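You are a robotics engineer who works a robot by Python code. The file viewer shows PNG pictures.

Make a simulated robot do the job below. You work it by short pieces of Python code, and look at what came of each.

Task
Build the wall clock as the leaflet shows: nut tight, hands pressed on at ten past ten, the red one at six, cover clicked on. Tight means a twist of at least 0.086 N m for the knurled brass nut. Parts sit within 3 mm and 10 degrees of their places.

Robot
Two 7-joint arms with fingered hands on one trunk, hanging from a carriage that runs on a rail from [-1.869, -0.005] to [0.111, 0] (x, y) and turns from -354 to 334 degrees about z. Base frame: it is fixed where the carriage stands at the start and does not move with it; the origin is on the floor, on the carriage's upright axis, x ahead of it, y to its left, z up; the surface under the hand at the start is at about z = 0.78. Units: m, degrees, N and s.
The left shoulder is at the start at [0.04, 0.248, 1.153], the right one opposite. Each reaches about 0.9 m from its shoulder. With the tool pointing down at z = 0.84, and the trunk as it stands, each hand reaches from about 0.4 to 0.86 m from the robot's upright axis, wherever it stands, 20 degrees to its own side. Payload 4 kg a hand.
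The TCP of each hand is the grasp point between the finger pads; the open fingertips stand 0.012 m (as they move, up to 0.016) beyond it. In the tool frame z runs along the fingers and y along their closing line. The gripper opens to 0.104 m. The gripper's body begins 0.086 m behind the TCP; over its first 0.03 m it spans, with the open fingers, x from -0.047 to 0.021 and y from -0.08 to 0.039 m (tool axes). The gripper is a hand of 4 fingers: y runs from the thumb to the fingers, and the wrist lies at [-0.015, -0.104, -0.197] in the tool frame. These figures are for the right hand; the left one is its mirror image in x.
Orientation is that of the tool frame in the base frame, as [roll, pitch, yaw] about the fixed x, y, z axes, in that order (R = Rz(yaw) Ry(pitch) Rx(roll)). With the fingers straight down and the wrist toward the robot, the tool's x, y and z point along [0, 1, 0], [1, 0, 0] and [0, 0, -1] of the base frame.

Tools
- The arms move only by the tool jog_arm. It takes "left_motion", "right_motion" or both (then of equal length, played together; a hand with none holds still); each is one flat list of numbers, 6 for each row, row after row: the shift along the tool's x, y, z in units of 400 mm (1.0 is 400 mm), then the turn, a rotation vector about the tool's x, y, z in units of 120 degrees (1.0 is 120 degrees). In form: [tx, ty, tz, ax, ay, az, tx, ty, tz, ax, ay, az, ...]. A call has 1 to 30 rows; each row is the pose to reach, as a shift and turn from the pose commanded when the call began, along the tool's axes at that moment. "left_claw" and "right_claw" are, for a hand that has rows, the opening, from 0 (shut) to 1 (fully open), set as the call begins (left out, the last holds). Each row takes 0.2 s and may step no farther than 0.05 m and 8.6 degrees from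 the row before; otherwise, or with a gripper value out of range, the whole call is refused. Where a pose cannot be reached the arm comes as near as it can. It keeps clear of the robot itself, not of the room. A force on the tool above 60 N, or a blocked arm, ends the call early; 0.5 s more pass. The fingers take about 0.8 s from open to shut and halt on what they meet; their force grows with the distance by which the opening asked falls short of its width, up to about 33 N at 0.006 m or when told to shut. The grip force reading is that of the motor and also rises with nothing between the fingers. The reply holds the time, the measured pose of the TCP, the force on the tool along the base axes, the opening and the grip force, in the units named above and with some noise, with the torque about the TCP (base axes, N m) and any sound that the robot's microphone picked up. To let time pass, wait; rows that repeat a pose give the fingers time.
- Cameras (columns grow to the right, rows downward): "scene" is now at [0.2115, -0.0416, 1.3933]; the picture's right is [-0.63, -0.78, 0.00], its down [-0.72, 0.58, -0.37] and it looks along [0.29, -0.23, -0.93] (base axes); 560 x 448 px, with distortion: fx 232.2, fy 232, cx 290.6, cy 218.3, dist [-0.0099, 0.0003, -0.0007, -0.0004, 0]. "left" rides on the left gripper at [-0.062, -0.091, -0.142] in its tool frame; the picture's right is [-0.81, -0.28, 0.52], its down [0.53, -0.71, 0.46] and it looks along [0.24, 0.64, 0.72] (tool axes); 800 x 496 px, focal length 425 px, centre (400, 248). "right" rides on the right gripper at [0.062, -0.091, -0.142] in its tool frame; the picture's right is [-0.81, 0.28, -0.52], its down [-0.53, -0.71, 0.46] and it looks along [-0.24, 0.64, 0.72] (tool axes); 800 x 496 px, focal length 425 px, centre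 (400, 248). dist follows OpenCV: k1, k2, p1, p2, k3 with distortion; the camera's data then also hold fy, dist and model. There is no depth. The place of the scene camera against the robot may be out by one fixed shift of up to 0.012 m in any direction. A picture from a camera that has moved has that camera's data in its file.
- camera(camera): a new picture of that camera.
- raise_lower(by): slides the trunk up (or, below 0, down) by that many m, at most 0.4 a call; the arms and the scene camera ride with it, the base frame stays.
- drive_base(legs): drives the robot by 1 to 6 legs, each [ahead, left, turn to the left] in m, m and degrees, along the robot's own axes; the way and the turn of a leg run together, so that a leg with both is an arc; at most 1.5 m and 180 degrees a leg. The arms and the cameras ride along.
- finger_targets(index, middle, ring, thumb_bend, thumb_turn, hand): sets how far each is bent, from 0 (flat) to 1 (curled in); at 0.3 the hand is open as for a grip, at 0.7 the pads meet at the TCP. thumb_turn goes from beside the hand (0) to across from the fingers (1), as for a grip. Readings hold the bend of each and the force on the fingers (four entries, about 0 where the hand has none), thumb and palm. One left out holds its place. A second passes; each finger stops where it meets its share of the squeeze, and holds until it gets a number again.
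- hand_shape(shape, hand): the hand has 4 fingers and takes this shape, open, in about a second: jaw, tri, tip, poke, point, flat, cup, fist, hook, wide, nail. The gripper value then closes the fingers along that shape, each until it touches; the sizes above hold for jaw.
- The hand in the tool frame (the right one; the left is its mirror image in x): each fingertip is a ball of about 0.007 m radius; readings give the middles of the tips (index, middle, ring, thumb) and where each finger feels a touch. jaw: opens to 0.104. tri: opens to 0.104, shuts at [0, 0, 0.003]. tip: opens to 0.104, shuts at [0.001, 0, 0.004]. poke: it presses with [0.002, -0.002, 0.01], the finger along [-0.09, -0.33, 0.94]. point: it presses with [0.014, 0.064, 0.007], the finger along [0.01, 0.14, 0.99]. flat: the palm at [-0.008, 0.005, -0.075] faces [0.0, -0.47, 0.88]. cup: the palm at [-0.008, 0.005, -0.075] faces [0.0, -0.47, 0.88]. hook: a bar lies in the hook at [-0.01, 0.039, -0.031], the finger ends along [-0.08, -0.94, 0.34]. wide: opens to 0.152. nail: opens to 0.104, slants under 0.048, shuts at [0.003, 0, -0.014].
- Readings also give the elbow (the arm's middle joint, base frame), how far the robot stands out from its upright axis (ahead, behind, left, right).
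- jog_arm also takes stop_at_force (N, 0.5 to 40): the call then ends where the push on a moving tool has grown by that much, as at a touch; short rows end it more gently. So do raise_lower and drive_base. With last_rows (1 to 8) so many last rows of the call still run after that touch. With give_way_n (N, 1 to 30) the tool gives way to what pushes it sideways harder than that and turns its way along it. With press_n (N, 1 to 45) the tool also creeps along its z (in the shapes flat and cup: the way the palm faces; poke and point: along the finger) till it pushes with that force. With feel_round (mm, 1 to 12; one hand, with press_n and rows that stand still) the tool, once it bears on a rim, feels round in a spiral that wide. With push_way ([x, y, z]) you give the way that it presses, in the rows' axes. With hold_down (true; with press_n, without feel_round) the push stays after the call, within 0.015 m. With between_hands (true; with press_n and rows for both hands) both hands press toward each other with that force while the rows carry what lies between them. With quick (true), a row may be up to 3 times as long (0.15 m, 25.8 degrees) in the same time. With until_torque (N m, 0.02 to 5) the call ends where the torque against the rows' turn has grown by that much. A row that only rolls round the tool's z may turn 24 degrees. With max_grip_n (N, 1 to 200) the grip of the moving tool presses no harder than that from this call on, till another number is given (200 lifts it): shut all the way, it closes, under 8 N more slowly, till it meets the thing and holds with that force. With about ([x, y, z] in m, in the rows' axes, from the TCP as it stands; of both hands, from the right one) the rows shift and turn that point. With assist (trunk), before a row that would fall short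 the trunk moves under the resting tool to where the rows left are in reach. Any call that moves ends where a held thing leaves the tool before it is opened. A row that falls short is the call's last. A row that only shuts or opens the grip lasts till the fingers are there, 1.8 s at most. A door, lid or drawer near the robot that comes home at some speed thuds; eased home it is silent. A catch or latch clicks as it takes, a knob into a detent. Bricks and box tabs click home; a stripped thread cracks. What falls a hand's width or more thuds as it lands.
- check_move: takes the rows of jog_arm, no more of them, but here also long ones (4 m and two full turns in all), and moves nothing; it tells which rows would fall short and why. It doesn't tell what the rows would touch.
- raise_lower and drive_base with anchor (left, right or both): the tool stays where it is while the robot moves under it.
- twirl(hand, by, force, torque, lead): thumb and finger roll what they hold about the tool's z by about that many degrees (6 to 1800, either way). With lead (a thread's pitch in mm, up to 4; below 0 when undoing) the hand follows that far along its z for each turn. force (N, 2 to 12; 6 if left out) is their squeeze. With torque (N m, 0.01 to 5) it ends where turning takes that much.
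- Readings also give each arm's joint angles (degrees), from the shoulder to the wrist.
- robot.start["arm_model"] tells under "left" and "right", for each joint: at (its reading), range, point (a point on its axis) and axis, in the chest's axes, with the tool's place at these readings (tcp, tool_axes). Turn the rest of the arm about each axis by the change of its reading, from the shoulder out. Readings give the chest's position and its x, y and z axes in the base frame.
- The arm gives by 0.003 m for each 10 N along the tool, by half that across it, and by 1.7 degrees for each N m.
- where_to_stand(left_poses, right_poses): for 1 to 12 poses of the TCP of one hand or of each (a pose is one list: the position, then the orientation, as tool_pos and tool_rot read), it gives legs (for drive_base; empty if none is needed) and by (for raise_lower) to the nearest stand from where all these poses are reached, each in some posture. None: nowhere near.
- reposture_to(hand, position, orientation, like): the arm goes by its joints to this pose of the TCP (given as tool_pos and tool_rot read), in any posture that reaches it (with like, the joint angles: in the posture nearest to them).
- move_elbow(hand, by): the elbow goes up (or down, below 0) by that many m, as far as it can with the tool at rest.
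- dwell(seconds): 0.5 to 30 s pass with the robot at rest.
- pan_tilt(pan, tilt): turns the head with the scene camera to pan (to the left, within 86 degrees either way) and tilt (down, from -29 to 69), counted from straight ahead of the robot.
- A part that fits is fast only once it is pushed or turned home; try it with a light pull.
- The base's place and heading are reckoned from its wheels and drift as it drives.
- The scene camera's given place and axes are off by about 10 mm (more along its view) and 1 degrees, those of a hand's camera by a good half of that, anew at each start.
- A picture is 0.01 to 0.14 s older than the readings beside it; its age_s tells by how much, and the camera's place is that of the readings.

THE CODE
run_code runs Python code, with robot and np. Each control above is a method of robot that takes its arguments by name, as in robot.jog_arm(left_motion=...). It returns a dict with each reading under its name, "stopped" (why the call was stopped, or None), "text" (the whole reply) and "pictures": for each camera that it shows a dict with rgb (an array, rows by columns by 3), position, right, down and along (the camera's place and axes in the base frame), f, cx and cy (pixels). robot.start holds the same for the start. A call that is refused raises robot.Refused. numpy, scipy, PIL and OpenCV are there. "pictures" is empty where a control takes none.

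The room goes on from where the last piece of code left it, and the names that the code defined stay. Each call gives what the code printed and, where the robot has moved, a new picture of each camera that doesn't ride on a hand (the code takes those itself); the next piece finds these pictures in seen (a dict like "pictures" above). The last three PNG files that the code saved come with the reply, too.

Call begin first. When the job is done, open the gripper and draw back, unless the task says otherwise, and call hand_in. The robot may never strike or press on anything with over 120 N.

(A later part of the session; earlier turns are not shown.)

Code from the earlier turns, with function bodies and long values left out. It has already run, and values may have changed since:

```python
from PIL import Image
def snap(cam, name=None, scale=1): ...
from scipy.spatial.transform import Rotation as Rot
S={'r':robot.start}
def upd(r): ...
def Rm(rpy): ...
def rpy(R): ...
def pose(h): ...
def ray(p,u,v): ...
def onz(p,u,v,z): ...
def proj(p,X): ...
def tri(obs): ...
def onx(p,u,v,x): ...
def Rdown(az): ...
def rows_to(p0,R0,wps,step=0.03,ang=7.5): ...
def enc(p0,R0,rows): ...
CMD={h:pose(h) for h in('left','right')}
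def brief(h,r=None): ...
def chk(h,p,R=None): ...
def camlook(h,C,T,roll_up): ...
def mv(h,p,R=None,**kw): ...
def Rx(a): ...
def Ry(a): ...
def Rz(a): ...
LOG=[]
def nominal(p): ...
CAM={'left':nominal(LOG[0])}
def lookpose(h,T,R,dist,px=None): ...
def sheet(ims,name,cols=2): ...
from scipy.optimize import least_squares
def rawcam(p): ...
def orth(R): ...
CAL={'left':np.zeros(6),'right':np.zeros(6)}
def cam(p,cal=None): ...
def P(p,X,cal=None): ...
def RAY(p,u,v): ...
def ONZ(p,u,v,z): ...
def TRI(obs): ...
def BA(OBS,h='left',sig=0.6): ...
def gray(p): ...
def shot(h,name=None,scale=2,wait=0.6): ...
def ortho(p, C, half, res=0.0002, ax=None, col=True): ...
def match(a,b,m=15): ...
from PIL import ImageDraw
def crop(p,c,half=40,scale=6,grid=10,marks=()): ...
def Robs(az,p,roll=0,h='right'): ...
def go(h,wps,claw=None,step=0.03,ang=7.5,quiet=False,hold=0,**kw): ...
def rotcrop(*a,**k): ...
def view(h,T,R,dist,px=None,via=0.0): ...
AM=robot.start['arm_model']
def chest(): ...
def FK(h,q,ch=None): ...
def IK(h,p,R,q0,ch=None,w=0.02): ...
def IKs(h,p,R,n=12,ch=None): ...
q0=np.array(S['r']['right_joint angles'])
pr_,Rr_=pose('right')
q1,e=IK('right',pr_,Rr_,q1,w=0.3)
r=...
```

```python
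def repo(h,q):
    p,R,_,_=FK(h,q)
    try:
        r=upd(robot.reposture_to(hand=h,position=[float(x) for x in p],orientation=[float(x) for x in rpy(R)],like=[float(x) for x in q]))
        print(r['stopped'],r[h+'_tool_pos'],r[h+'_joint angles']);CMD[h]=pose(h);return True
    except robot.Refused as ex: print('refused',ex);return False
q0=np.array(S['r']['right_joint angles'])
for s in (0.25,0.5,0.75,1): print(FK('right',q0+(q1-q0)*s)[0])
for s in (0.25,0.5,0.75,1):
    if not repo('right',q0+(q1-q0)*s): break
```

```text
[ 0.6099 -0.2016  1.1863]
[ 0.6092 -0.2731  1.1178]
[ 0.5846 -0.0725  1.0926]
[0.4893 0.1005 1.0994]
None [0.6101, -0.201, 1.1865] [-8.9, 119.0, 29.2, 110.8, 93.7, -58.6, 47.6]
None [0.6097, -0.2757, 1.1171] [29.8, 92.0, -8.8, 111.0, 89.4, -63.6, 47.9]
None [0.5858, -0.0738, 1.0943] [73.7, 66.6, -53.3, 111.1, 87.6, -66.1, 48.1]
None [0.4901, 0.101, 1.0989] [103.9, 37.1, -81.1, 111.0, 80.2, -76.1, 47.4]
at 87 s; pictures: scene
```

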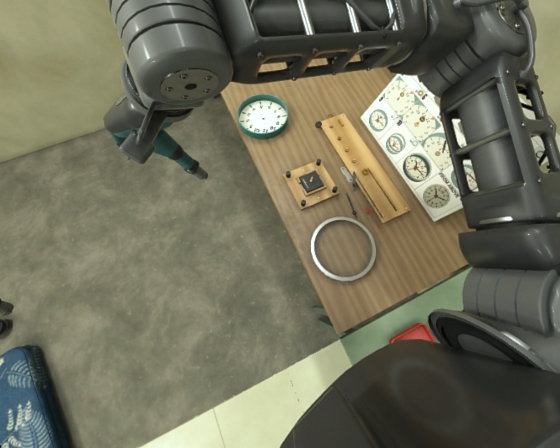

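```python
r=upd(robot.drive_base(legs=[[0,0,-14.8],[0.04,0,0],[0,0,-27]]));print(r['stopped'],r['robot x, y, heading'],r['chest position'],r['chest axes'])
for h in CMD: CMD[h]=pose(h);print(h,CMD[h][0],rpy(CMD[h][1]))
mv('left',[0.66,0.05,1.02],Rdown(-20),quiet=True)
mv('right',[0.46,-0.28,0.98],Rdown(0))
ims=[]
view('right',[0.47,-0.24,0.79],Rdown(0),0.27)
view('right',[0.47,-0.24,0.79],Rdown(40),0.27)
view('right',[0.47,-0.24,0.79],Rdown(-40),0.27)
view('right',[0.47,-0.24,0.80],Robs(-40,50),0.19,(220,250),via=0.03)
view('right',[0.47,-0.24,0.80],Robs(-10,30),0.18,(220,200),via=0.03)
view('right',[0.47,-0.24,0.80],Robs(20,35),0.19,(220,250))
sheet(ims,'a.png')
```

```text
None [0.0393, 0.0012, -27.6] [0.0398, -0.0003, 1.1443] [[0.8863, -0.4631, 0.0], [0.4631, 0.8863, 0.0002], [-0.0001, -0.0002, 1.0]]
left [0.6404 0.0023 1.0484] [-179.8   -0.2   61.9]
right [ 0.4685 -0.2564  1.0994] [-180.    -0.4   92.1]
right t 93.6 pos [0.4604, -0.2801, 0.9798] rot [-180.0, -0.1, 90.2] F [0.4, 0.2, -0.2] T [-0.03, -0.04, 0.02] w 0.1035 ff 0.1 stopped: None
25 [ 0.4424 -0.3124  0.8898] [86.1, 49.1, -95.4, 119.8, 54.7, -58.9, 53.2] [0.0635, -0.5465, 1.129]
26 [ 0.4947 -0.3138  0.8904] [84.0, 41.9, -91.1, 97.7, 93.9, -49.5, -15.2] [0.1001, -0.5276, 1.1164]
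27 [ 0.4023 -0.2777  0.8911] [85.1, 37.4, -95.4, 127.2, 45.7, -94.0, 102.8] [0.1234, -0.5228, 1.1196]
28 [ 0.5044 -0.2691  0.8679] [98.5, 35.3, -117.4, 116.9, 27.6, -39.9, 27.2] [0.1279, -0.5133, 1.1688]
29 [ 0.5056 -0.2559  0.8783] [88.9, 45.8, -113.7, 116.7, 0.1, -13.8, 12.5] [0.0795, -0.5424, 1.123]
30 [ 0.4927 -0.2313  0.88  ] [101.0, 38.8, -125.2, 103.1, -0.4, 25.8, 11.6] [0.1097, -0.5244, 1.174]
at 110 s; pictures: scene, a.png
```

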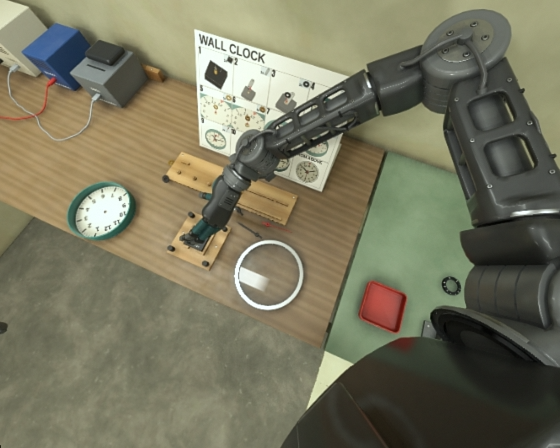

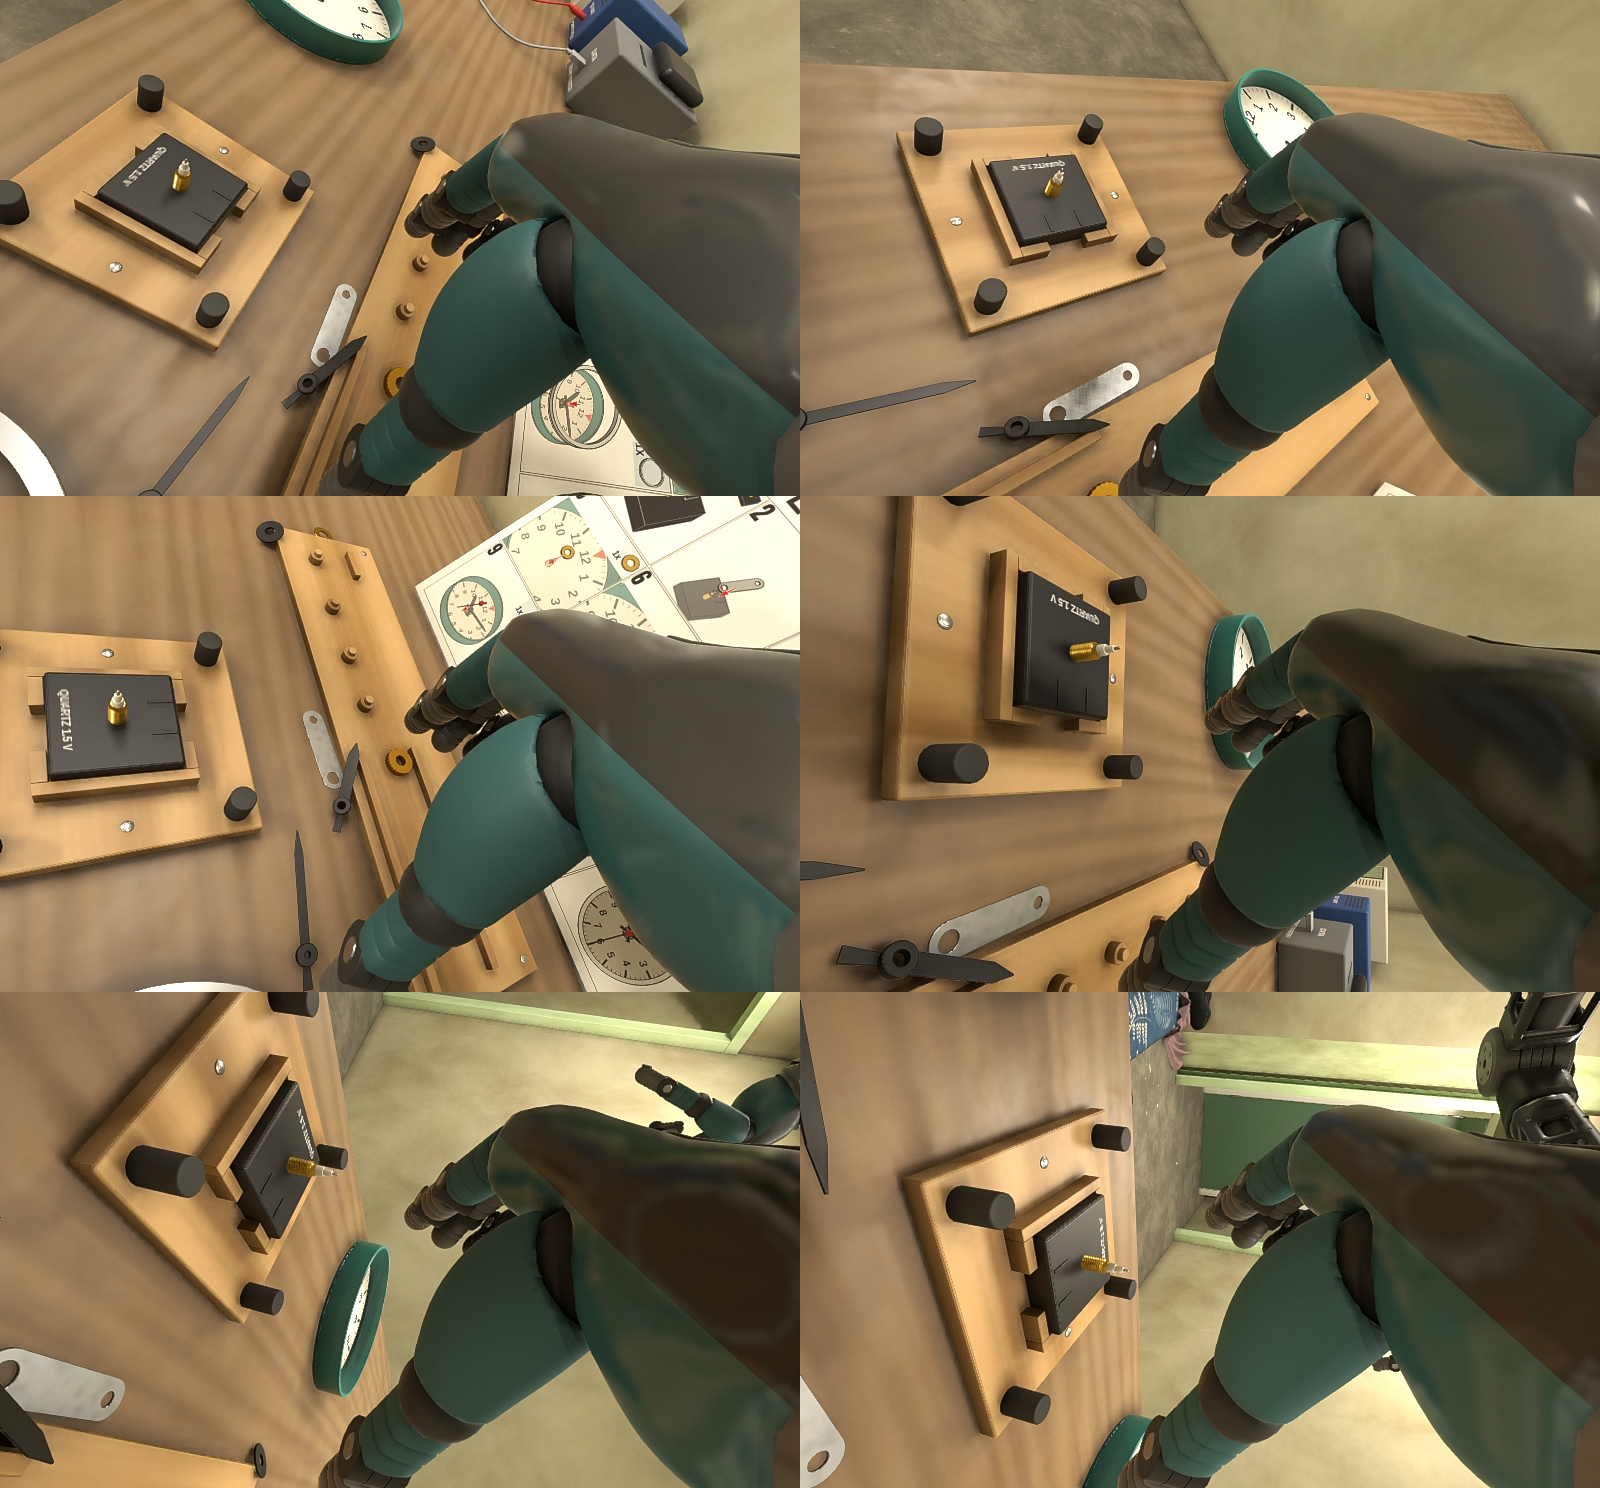

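```python
RPARK=([0.33,-0.46,1.16],Robs(-30,35))
print(IK('right',np.array(RPARK[0]),RPARK[1],np.array(S['r']['right_joint angles']),w=0.3))
go('right',[([0.47,-0.26,0.98],None),RPARK]);print(S['r']['right_joint angles'],S['r']['right_elbow'])
ims=[]
mv('left',[0.58,-0.2,0.95],Rdown(-50),quiet=True)
view('left',[0.51,-0.24,0.79],Rdown(-90),0.26)
view('left',[0.51,-0.24,0.79],Rdown(-30),0.26)
view('left',[0.51,-0.24,0.79],Rdown(30),0.26)
view('left',[0.50,-0.24,0.80],Robs(-20,45,h='left'),0.21,(580,250),via=0.03)
view('left',[0.50,-0.24,0.80],Robs(-60,35,h='left'),0.20,(580,250),via=0.03)
view('left',[0.70,-0.34,0.79],Robs(-40,35,h='left'),0.14,(600,250),via=0.05)
sheet(ims,'a.png')
```

```text
(array([ 31.1397, 108.1171, -10.3277, 132.2716, -58.2108,  32.5647, 106.677 ]), np.float64(0.05795646410994608))
right t 113.9 pos [0.3302, -0.4608, 1.1603] rot [179.9, 55.0, 150.2] F [0.7, 0.6, 0.6] T [0.02, 0.0, -0.01] w 0.1035 ff 0.1 stopped: None
[152.1, 92.6, -124.3, 131.9, -76.1, 49.2, 116.8] [-0.1734, -0.5368, 1.1473]
31 [ 0.584  -0.2169  0.8831] [89.0, 37.2, -98.5, 90.6, 96.7, -44.4, -12.5] [0.5166, 0.2263, 1.1352]
32 [ 0.5257 -0.1671  0.8814] [95.2, 38.9, -105.7, 118.6, 49.2, -71.8, 87.5] [0.5145, 0.2379, 1.1564]
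33 [ 0.4531 -0.1908  0.881 ] [95.9, 11.2, -105.3, 103.7, 73.5, -107.0, 148.8] [0.4928, 0.0825, 1.17]
34 [ 0.5328 -0.2415  0.8881] [112.4, 27.6, -131.2, 116.5, 16.8, -33.1, 44.3] [0.4975, 0.1846, 1.2384]
35 [ 0.5167 -0.2569  0.8874] [98.8, 39.5, -121.2, 106.2, -7.5, 8.9, 25.5] [0.5132, 0.2404, 1.1689]
36 [ 0.73   -0.4022  0.8446] [81.0, -0.5, -116.7, 26.7, -1.3, 27.9, 32.4] [0.458, 0.0274, 1.0809]
at 137 s; pictures: scene, a.png
```

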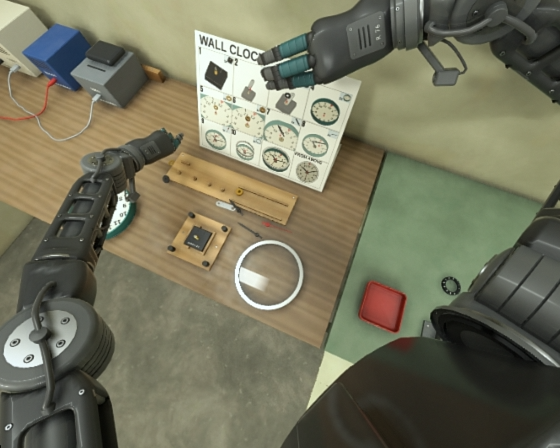

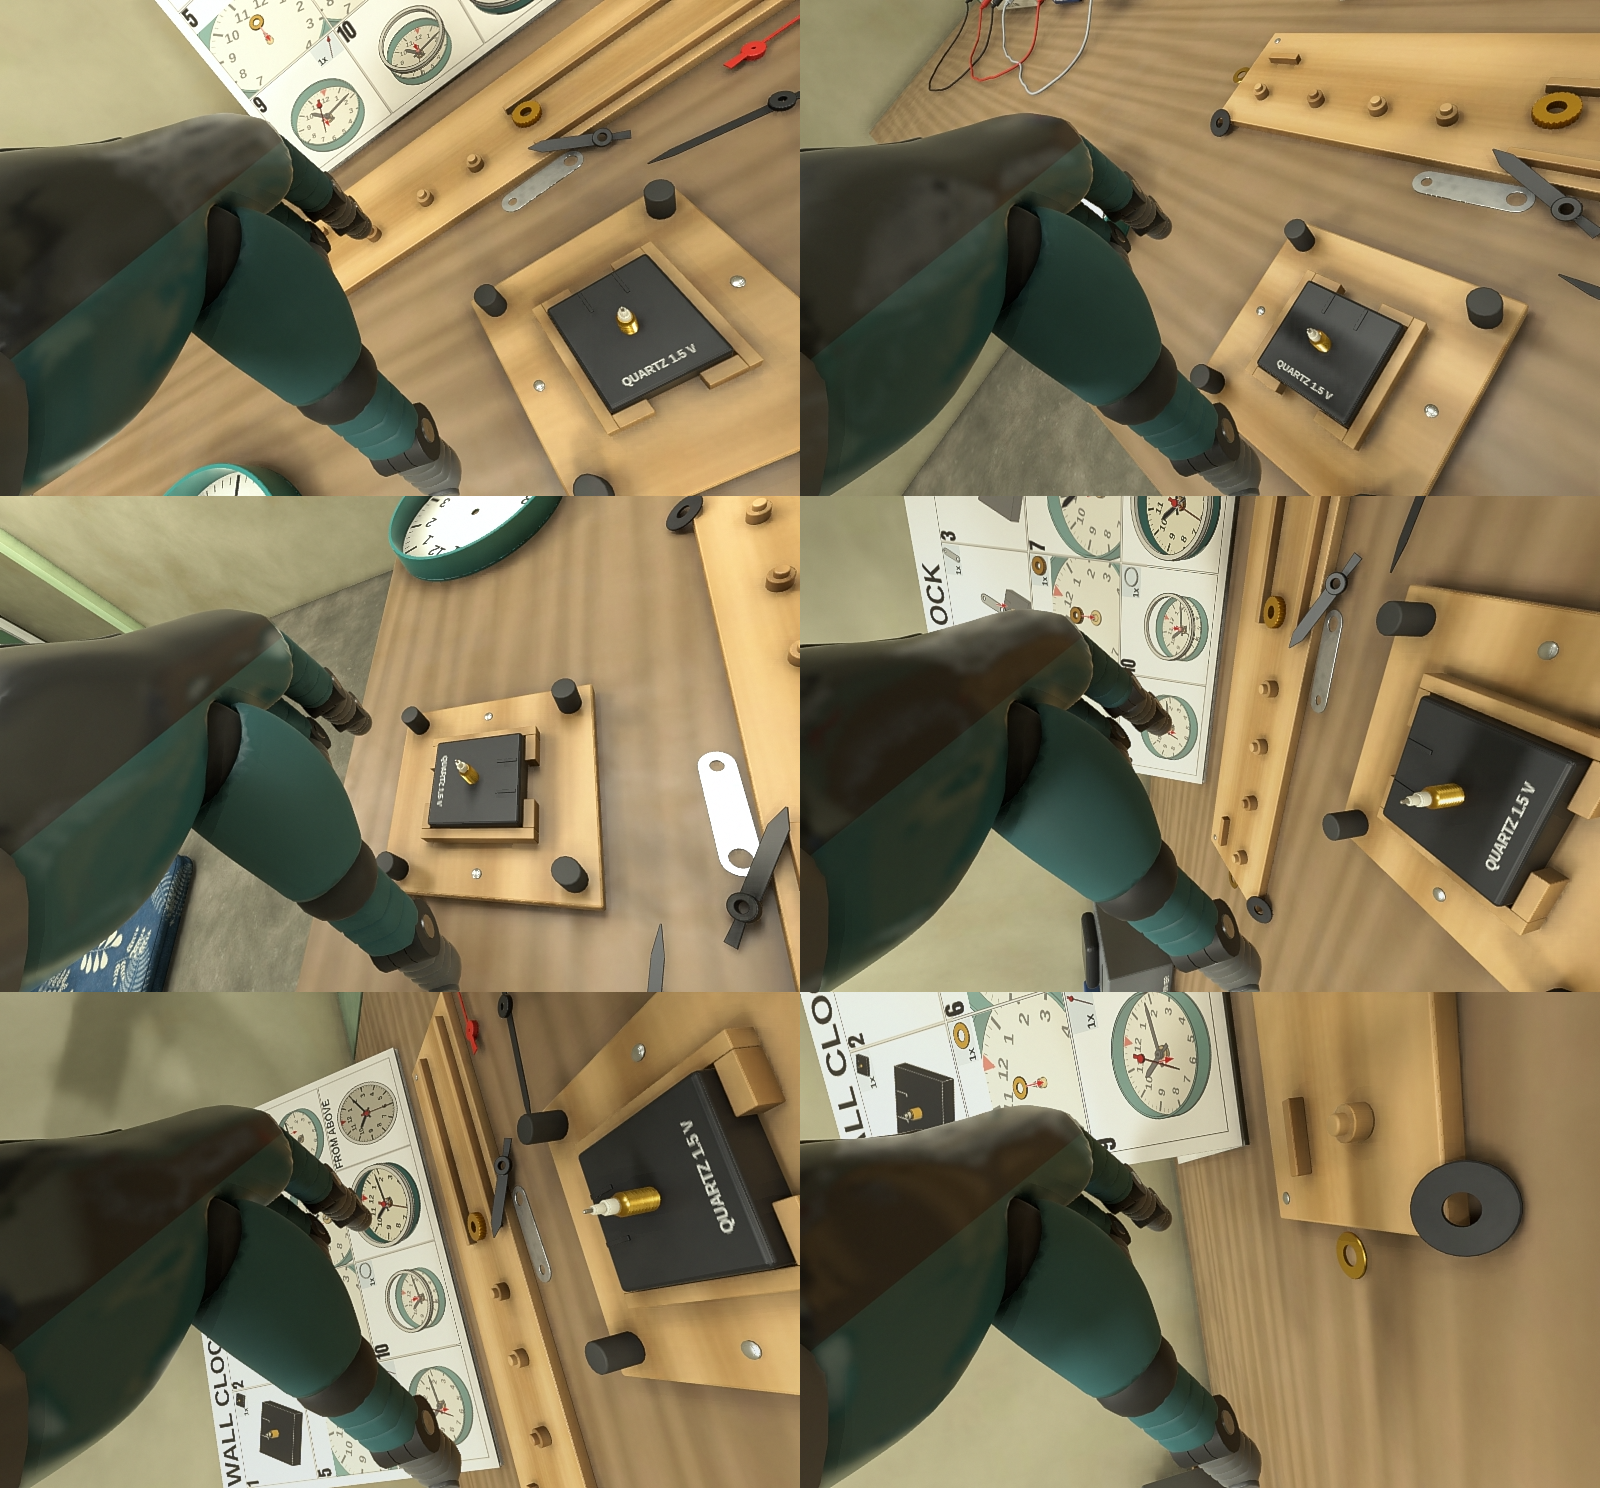

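```python
OB={
'sA':{25:(223,150),26:(314,195),27:(107,157),31:(539,385),32:(460,311),33:(488,220),34:(639,398),35:(751,357)},
'sB':{25:(115,267),26:(156,220),27:(127,330),28:(144,124),29:(219,74),30:(244,170),31:(738,282),32:(631,410),33:(476,377),34:(748,153),35:(639,60)},
'hs':{25:(346,293),26:(328,375),27:(313,223),28:(238,403),29:(107,407),30:(17,463),31:(514,201),32:(626,181),33:(717,269),34:(519,205),35:(544,280)},
'mt':{25:(249,376),26:(176,381),27:(298,333),28:(65,373),30:(27,202),31:(647,163),32:(758,274),33:(661,427),34:(592,76)},
'ht':{25:(365,336),26:(310,424),27:(358,247),28:(214,477),29:(50,471),31:(528,150),32:(693,149),33:(788,310),34:(490,150),35:(495,246)},
'rw':{25:(422,145),27:(269,35),28:(400,357),29:(259,468),32:(420,122),33:(684,17),34:(459,412),36:(662,216)},
'pin':{25:(185,159),26:(264,169),27:(119,194),28:(319,152),29:(338,181),30:(328,279),31:(622,307),32:(507,329),33:(457,265),34:(600,307),35:(584,220)},
'lc':{27:(416,90),31:(312,170),34:(403,286),35:(499,475),36:(445,153)},
'sc':{27:(363,57),32:(477,41),34:(415,341),36:(486,205),26:(567,396)},
}
def BA2(OB,sig=0.7,st=0.0008,sr=0.002):
    names=list(OB);ids=sorted({i for n in names for i in OB[n]})
    for i in ids: LOG[i].pop('fix',None)
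    X0=np.array([TRI([(i,*uv) for i,uv in OB[n].items()])[0] for n in names])
    per={i:([k for k,n in enumerate(names) if i in OB[n]],np.array([OB[n][i] for n in names if i in OB[n]])) for i in ids}
    def f(x):
        CAL['left']=x[:6];CAL['right']=x[6:12];F=x[12:12+6*len(ids)].reshape(-1,6);X=x[12+6*len(ids):].reshape(-1,3);res=[]
        for j,i in enumerate(ids):
            LOG[i]['fix']=F[j];res.append(((P(LOG[i],X[per[i][0]])-per[i][1])/sig).ravel())
        return np.r_[np.concatenate(res),(F/np.r_[[st]*3,[sr]*3]).ravel(),x[:12]/np.tile(np.r_[[.006]*3,[.01]*3],2)]
    s=least_squares(f,np.r_[CAL['left'],CAL['right'],np.zeros(6*len(ids)),X0.ravel()],loss='soft_l1',x_scale=0.001)
    f(s.x);sd=np.sqrt(np.diag(np.linalg.inv(s.jac.T@s.jac)))
    for h,o in(('left',0),('right',6)): print(h,CAL[h][:3]*1000,np.degrees(CAL[h][3:]),'sd',sd[o:o+3]*1000,np.degrees(sd[o+3:o+6]))
    for i in ids: print(i,(LOG[i]['fix'][:3]*1000).round(1),np.degrees(LOG[i]['fix'][3:]).round(2))
    out={}
    for n in names:
        X,res=TRI([(i,*uv) for i,uv in OB[n].items()]);out[n]=X;print(n,X,res)
    return out
W=BA2(OB)
```

```text
left [ 3.9605  3.2462 -0.6055] [-0.3137  0.294   0.1252] sd [0.8879 0.7481 1.1384] [0.1646 0.1549 0.1722]
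right [ 5.0394 -0.1098  7.6031] [-0.2958 -0.5775  0.2732] sd [0.975  0.7067 1.194 ] [0.1739 0.1602 0.188 ]
25 [-0.3 -0.1  0.5] [0.   0.02 0.03]
26 [ 0.2 -0.2 -0.2] [-0.03 -0.06  0.07]
27 [ 0.7  0.6 -0.5] [ 0.1 -0.  -0.1]
28 [-0.2  0.3  0.2] [ 0.09  0.01 -0.11]
29 [ 0.5  0.2 -0.3] [ 0.05 -0.    0.02]
30 [ 0.2 -0.1  1. ] [-0.06 -0.09  0.07]
31 [ 0.1 -0.7  0.3] [-0.05  0.03  0.18]
32 [ 0.2  0.5 -0.9] [ 0.07  0.04 -0.06]
33 [-0.8 -0.6  0.2] [-0.06  0.02 -0.1 ]
34 [-1.   0.  -0.5] [-0.02  0.02  0.04]
35 [-0.5 -0.5  0.6] [-0.06  0.   -0.1 ]
36 [ 0.5  0.5 -0.3] [ 0.01 -0.    0.03]
sA [ 0.5532 -0.1931  0.7886] [[-0.3, 0.1], [0.5, -0.3], [0.1, -0.4], [0.7, -0.3], [0.2, -0.2], [0.2, 0.3], [0.2, 0.3], [0.5, 0.6]]
sB [ 0.4487 -0.1943  0.7884] [[-0.5, -0.1], [0.4, 0.4], [0.4, -0.1], [0.4, 0.2], [0.5, -0.1], [0.2, -0.1], [-0.0, -0.7], [-0.4, 0.9], [0.4, 0.3], [0.5, 0.2], [0.2, 0.4]]
hs [ 0.5113 -0.3134  0.7792] [[-0.6, 0.9], [-0.1, 0.0], [-0.1, -0.1], [0.0, 1.4], [-0.3, -0.5], [1.8, 2.4], [-1.0, 0.7], [-0.5, 1.0], [-0.3, -0.2], [0.0, -0.5], [-0.4, -0.9]]
mt [ 0.4335 -0.2829  0.7785] [[0.0, 0.2], [0.2, -0.2], [-0.3, 0.3], [-0.0, -0.4], [-0.5, -0.3], [0.7, 0.4], [-0.1, -0.3], [0.5, 0.1], [-1.1, 0.4]]
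ht [ 0.4832 -0.3336  0.7943] [[1.1, -0.2], [-0.3, 0.6], [-1.2, -0.8], [-1.5, 0.0], [-0.4, -0.2], [0.7, -2.0], [-0.1, 0.0], [-0.5, 0.7], [0.2, 1.2], [0.2, 0.3]]
rw [ 0.6941 -0.319   0.7857] [[-0.1, -0.5], [0.9, 0.5], [-0.2, -0.2], [0.8, -0.3], [0.8, 0.4], [0.5, -0.4], [0.1, 0.5], [0.4, 0.9]]
pin [ 0.5012 -0.1939  0.8295] [[0.8, -0.1], [-1.2, -0.1], [-0.7, 0.1], [0.4, -0.8], [-0.4, 1.6], [-1.1, -0.5], [-0.9, 0.2], [0.2, -0.1], [-1.3, -1.4], [0.1, -1.8], [-0.3, -0.7]]
lc [ 0.6623 -0.4713  0.785 ] [[2.5, 2.0], [-1.1, 10.7], [-1.7, -2.2], [-2.7, -2.1], [-4.1, -1.5]]
sc [ 0.6923 -0.4115  0.7884] [[0.3, -0.3], [0.4, -0.4], [0.2, -0.2], [0.8, 0.2], [-0.1, -0.7]]
at 137 s; pictures: none, as the robot has not moved
```

```python
def orthoim(p,C,half,res=0.0001,grid=0.005,marks=(),ax=None):
    if isinstance(p,int):p=LOG[p]
    hx,hy=(half,half) if np.isscalar(half) else half
    im=Image.fromarray(ortho(p,C,half,res,ax));d=ImageDraw.Draw(im)
    if ax is None:
        for x in np.arange(np.ceil((C[0]-hx)/grid),np.floor((C[0]+hx)/grid)+1)*grid:
            u=(x-C[0]+hx)/res;d.line([(u,0),(u,8)],fill=(0,255,255));d.text((u+2,8),'%d'%round(x*1000),fill=(0,255,255))
            for y in np.arange(np.ceil((C[1]-hy)/grid),np.floor((C[1]+hy)/grid)+1)*grid:
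                v=(C[1]+hy-y)/res;d.point([(u,v),(u+1,v),(u,v+1),(u-1,v),(u,v-1)],fill=(0,255,255))
        for y in np.arange(np.ceil((C[1]-hy)/grid),np.floor((C[1]+hy)/grid)+1)*grid:
            v=(C[1]+hy-y)/res;d.line([(0,v),(8,v)],fill=(0,255,255));d.text((10,v-5),'%d'%round(y*1000),fill=(0,255,255))
    for m in marks:
        u=(m[0]-C[0]+hx)/res;v=(C[1]+hy-m[1])/res
        d.line([(u-5,v),(u+5,v)],fill=(255,0,255));d.line([(u,v-5),(u,v+5)],fill=(255,0,255))
        if len(m)>2: rr=m[2]/res;d.ellipse([u-rr,v-rr,u+rr,v+rr],outline=(0,255,0))
    d.text((im.width-90,im.height-14),'#%d z=%.4f'%(p['i'],C[2]),fill=(255,255,0))
    return im
sheet([orthoim(i,[0.48,-0.322,0.7792],(0.05,0.035),0.000125) for i in (25,33,28,31)],'a.png')
sheet([orthoim(i,[0.501,-0.194,0.806],(0.04,0.04),0.00015) for i in (25,27,31,32,33,35)],'b.png',3)
```

```text
at 137 s; pictures: a.png, b.png
```

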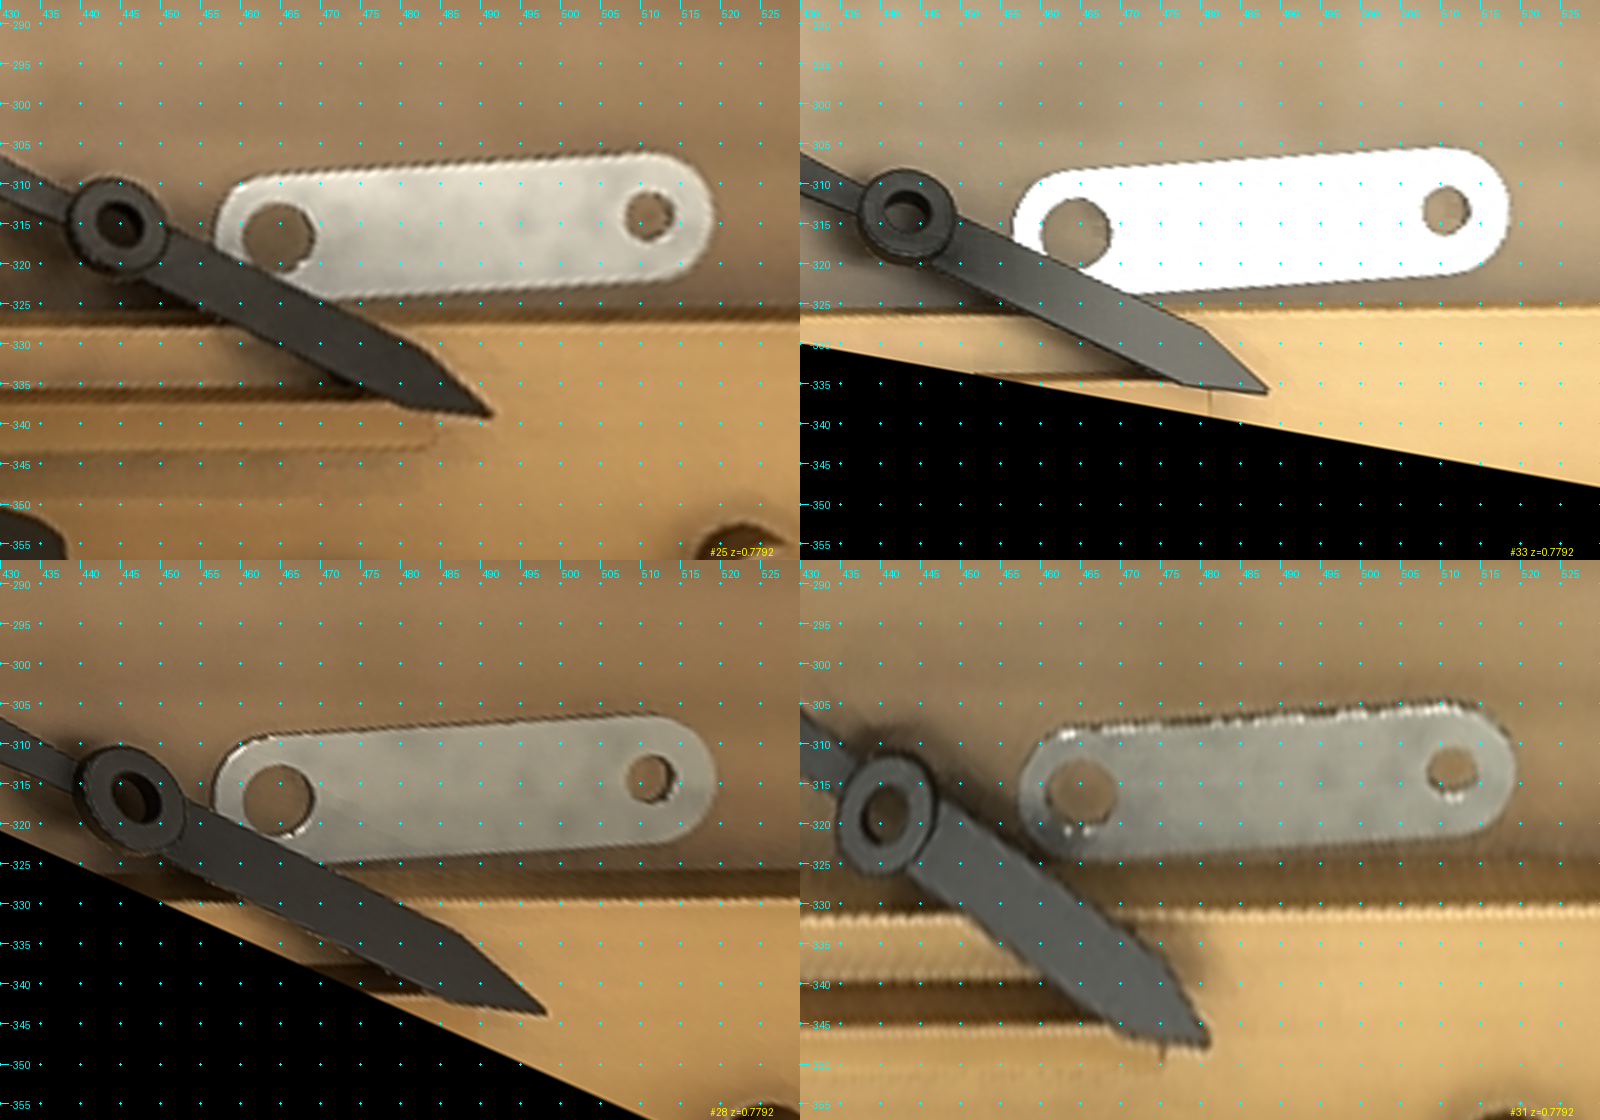

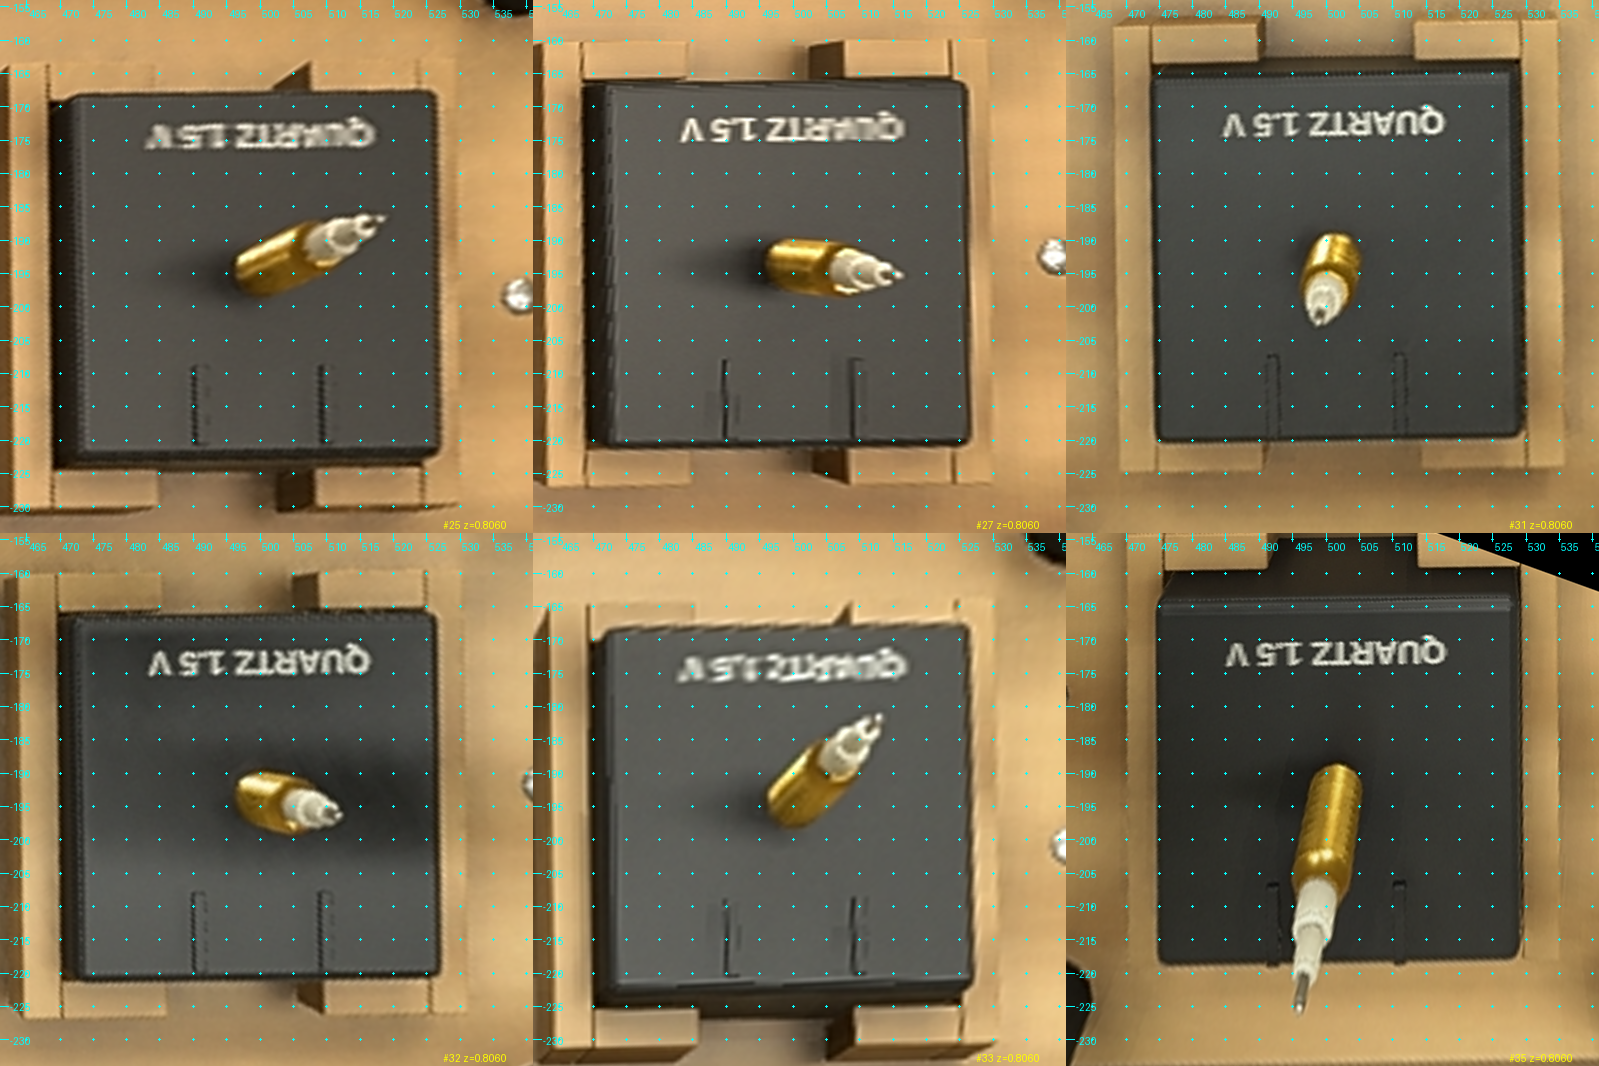

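```python
go('left',[([0.68,-0.33,0.92],None),([0.60,-0.25,0.86],Rdown(-50))])
def claw(h,c,n=3,**kw):
    r=go(h,[CMD[h]],claw=c,hold=n-1,quiet=True,**kw);return r
ims=[]
for c in (0.46,0.3,0.25,0.15,0.0):
    r=claw('left',c);q=shot('left')
    tips=np.array(q['tips']);print(c,S['r']['left_grip_width'],tips[[0,3]].tolist(),S['r']['left_bend'],S['r']['left_finger_force'])
    tw=[q['tp']+q['tR']@t for t in tips[[0,3]]]
    ims.append(crop(q,(400,340),65,4,marks=tw+[q['tp']]))
sheet(ims,'a.png',3)
Image.fromarray(LOG[-3]['rgb']).resize((1600,992),Image.LANCZOS).save('b.png')
```

```text
left t 140.7 pos [0.5997, -0.253, 0.8591] rot [180.0, 0.0, 40.4] F [-0.3, -0.7, 0.5] T [-0.03, -0.01, 0.0] w 0.1042 ff 0.1 stopped: None
0.46 0.0477 [[-0.0021, 0.0314, -0.0141], [-0.0013, -0.0311, -0.0145]] [0.6, 0.93, 0.95, 0.39, 1.0] 0.0
0.3 0.0306 [[-0.002, 0.023, -0.0129], [-0.0004, -0.0232, -0.0154]] [0.7, 0.93, 0.95, 0.5, 1.0] 0.1
0.25 0.0257 [[-0.0022, 0.0208, -0.0141], [-0.003, -0.0208, -0.0149]] [0.71, 0.93, 0.95, 0.5, 1.0] 0.1
0.15 0.0146 [[-0.0033, 0.0142, -0.013], [-0.0021, -0.0151, -0.0156]] [0.73, 0.93, 0.95, 0.5, 1.0] 0.0
0.0 0.0002 [[-0.005, 0.0032, -0.0145], [-0.0011, -0.0045, -0.016]] [0.77, 0.99, 1.0, 0.51, 1.0] 33.0
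at 152 s; pictures: scene, a.png, b.png
```

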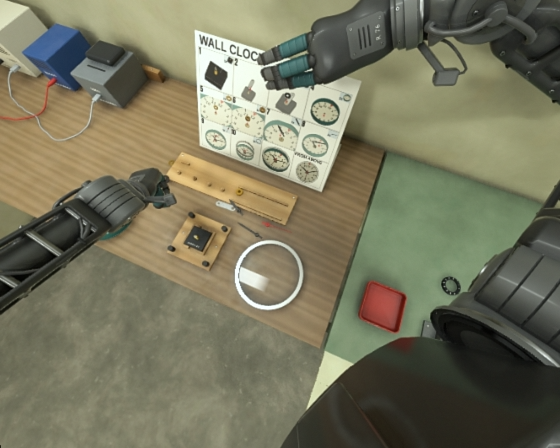

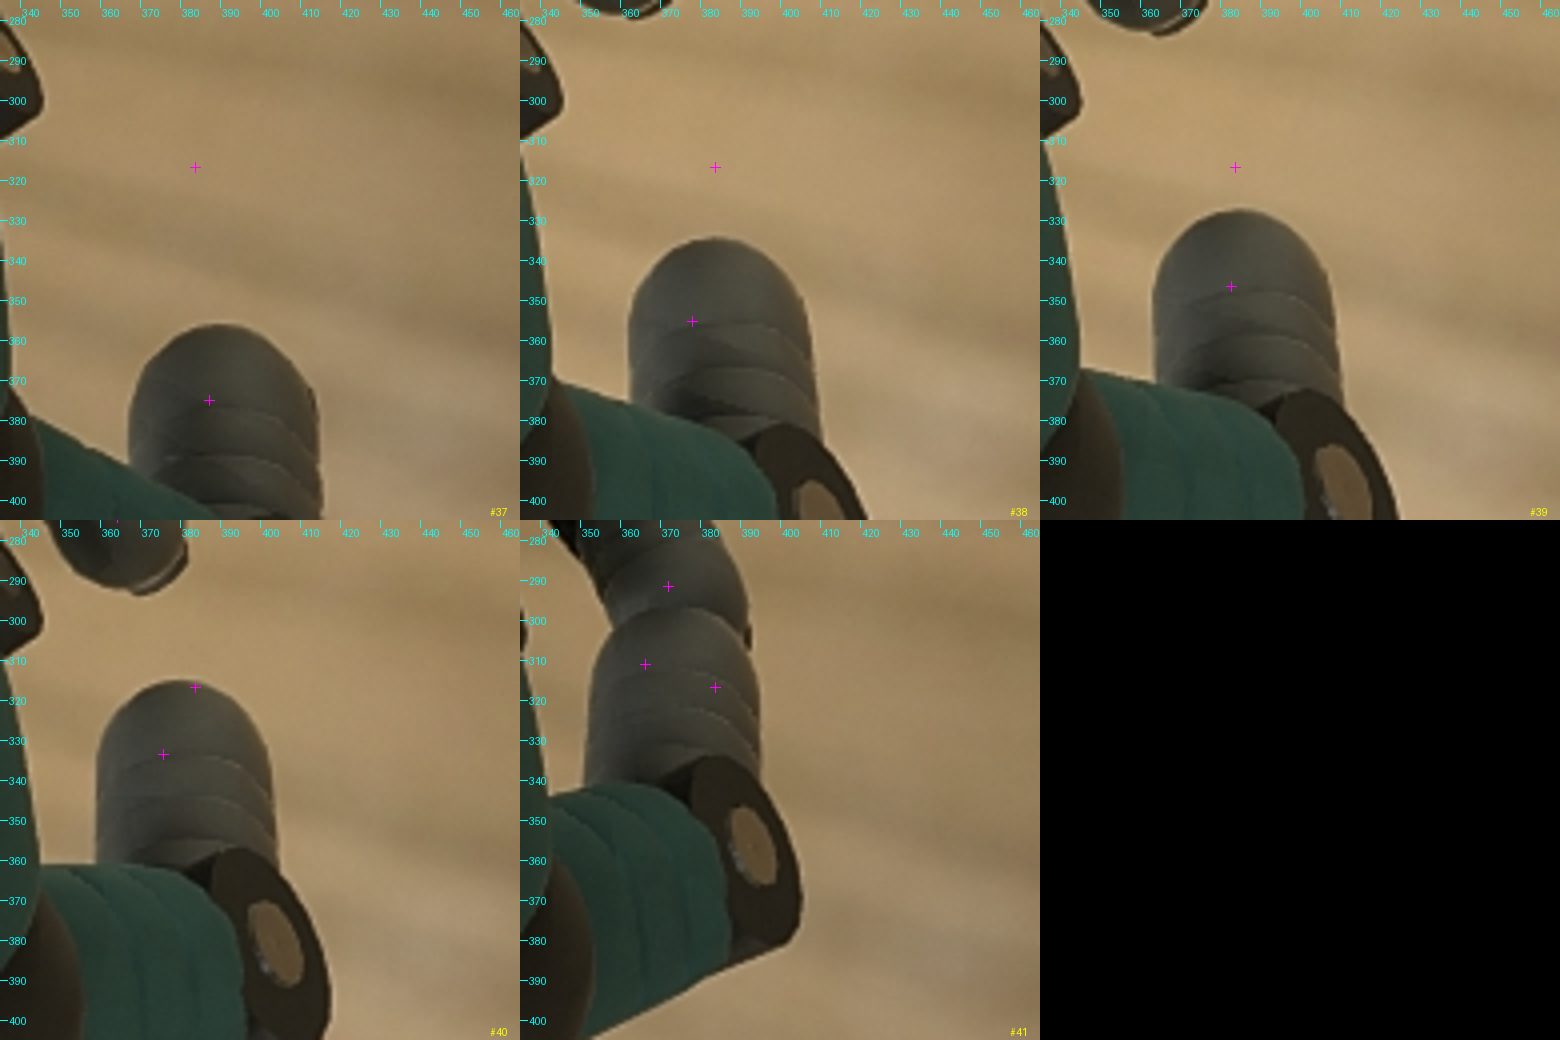

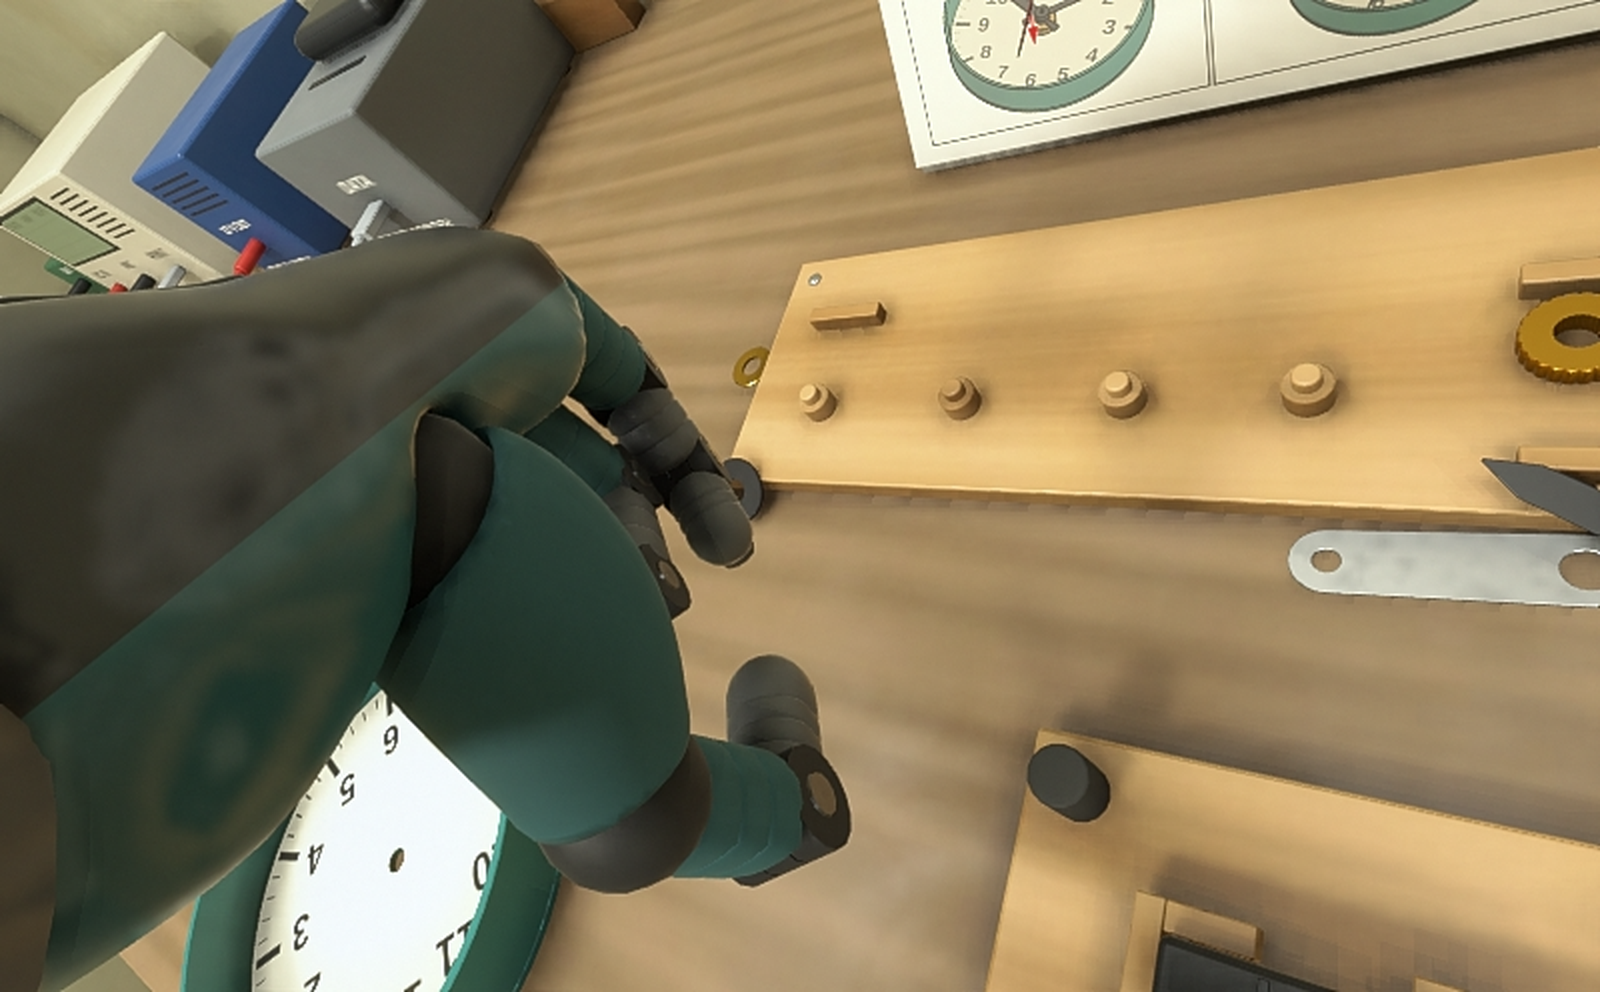

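```python
claw('left',0.2)
mv('left',[0.60,-0.26,0.85],Rdown(-90))
R=Robs(-35,25);Pp=lookpose('right',[0.60,-0.26,0.86],R,0.24,(290,90));print(Pp,Pp+R@CAM['right'][0])
print(IK('right',Pp,R,np.array([90,45,-110,116,0,-13,12.]),w=0.3))
go('right',[([0.42,-0.34,1.03],R)]);print(S['r']['right_joint angles'])
```

```text
left t 156.8 pos [0.601, -0.2614, 0.8524] rot [179.9, 0.0, -0.3] F [0.0, -0.5, -1.0] T [0.01, 0.0, -0.05] w 0.0209 ff 0.1 stopped: None
[ 0.5748 -0.353   0.9524] [ 0.3957 -0.341   0.9565]
(array([ 45.2732,  36.1935, -52.9234, 110.598 ,  23.2073, -44.3694, -38.1827]), np.float64(0.003907850655210946))
right t 159.0 pos [0.4209, -0.3404, 1.0285] rot [179.9, 65.1, 144.8] F [-0.1, 1.1, -0.7] T [-0.02, -0.02, 0.01] w 0.1035 ff 0.1 stopped: None
[80.2, 67.9, -82.2, 143.1, -153.7, 47.1, 173.0]
at 159 s; pictures: scene
```

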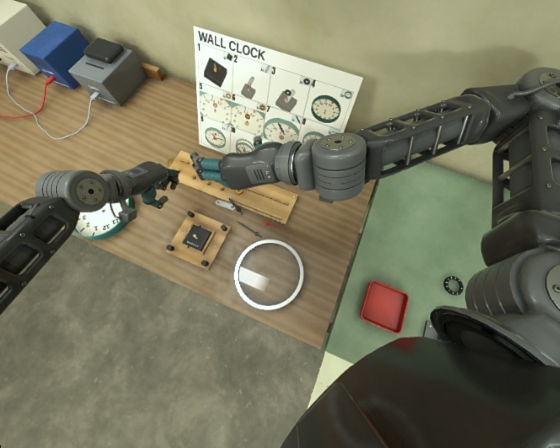

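```python
mv('left',[0.66,-0.15,0.96],Rdown(-80),quiet=True)
q0=np.array(S['r']['right_joint angles'])
qa=q0.copy();qa[3]=130;qa[5]=0
qb=qa.copy();qb[4]=20;qb[6]=-1
qc,e=IK('right',np.array([0.50,-0.34,1.0]),R,np.array([60,40,-70,115,20,-40,-10.]),w=0.1);print(qc,e)
for a,b in((q0,qa),(qa,qb),(qb,qc)):
    for s in (0.33,0.66,1):
        f=FK('right',a+(b-a)*s);print(f[0],f[0]+f[1]@CAM['right'][0])
```

```text
[ 50.0068  48.111  -55.0042 127.9408  25.5805 -51.6556 -28.0712] 0.0026041567355010527
[ 0.4436 -0.3209  1.0465] [ 0.2653 -0.3372  1.0333]
[ 0.4581 -0.3041  1.069 ] [ 0.2868 -0.3464  1.036 ]
[ 0.4627 -0.2912  1.0953] [ 0.3051 -0.3573  1.0404]
[ 0.4627 -0.2912  1.0953] [ 0.3051 -0.3572  1.0404]
[ 0.4627 -0.2912  1.0952] [ 0.305  -0.3571  1.0404]
[ 0.4627 -0.2912  1.0952] [ 0.305  -0.357   1.0404]
[ 0.4916 -0.3027  1.0715] [ 0.3222 -0.3434  1.0281]
[ 0.5049 -0.3193  1.0409] [ 0.3277 -0.3335  1.0161]
[ 0.5  -0.34  1.  ] [ 0.3209 -0.328   1.0041]
at 161 s; pictures: scene
```

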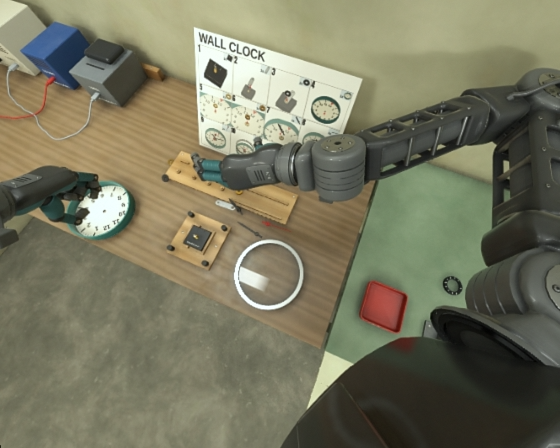

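```python
repo('right',qc)
print(S['r']['right_joint angles'])
q=shot('right');c,Rc=cam(q);print(c)
o,d=RAY(q,400,50);T=o+d*0.2;print(T)
```

```text
None [0.5009, -0.3396, 1.0007] [57.5, 51.1, -62.6, 128.0, 25.1, -49.4, -22.3]
[57.5, 51.1, -62.6, 128.0, 25.1, -49.4, -22.3]
[ 0.3279 -0.3254  1.0069]
[ 0.4986 -0.2294  0.9664]
at 166 s; pictures: scene
```

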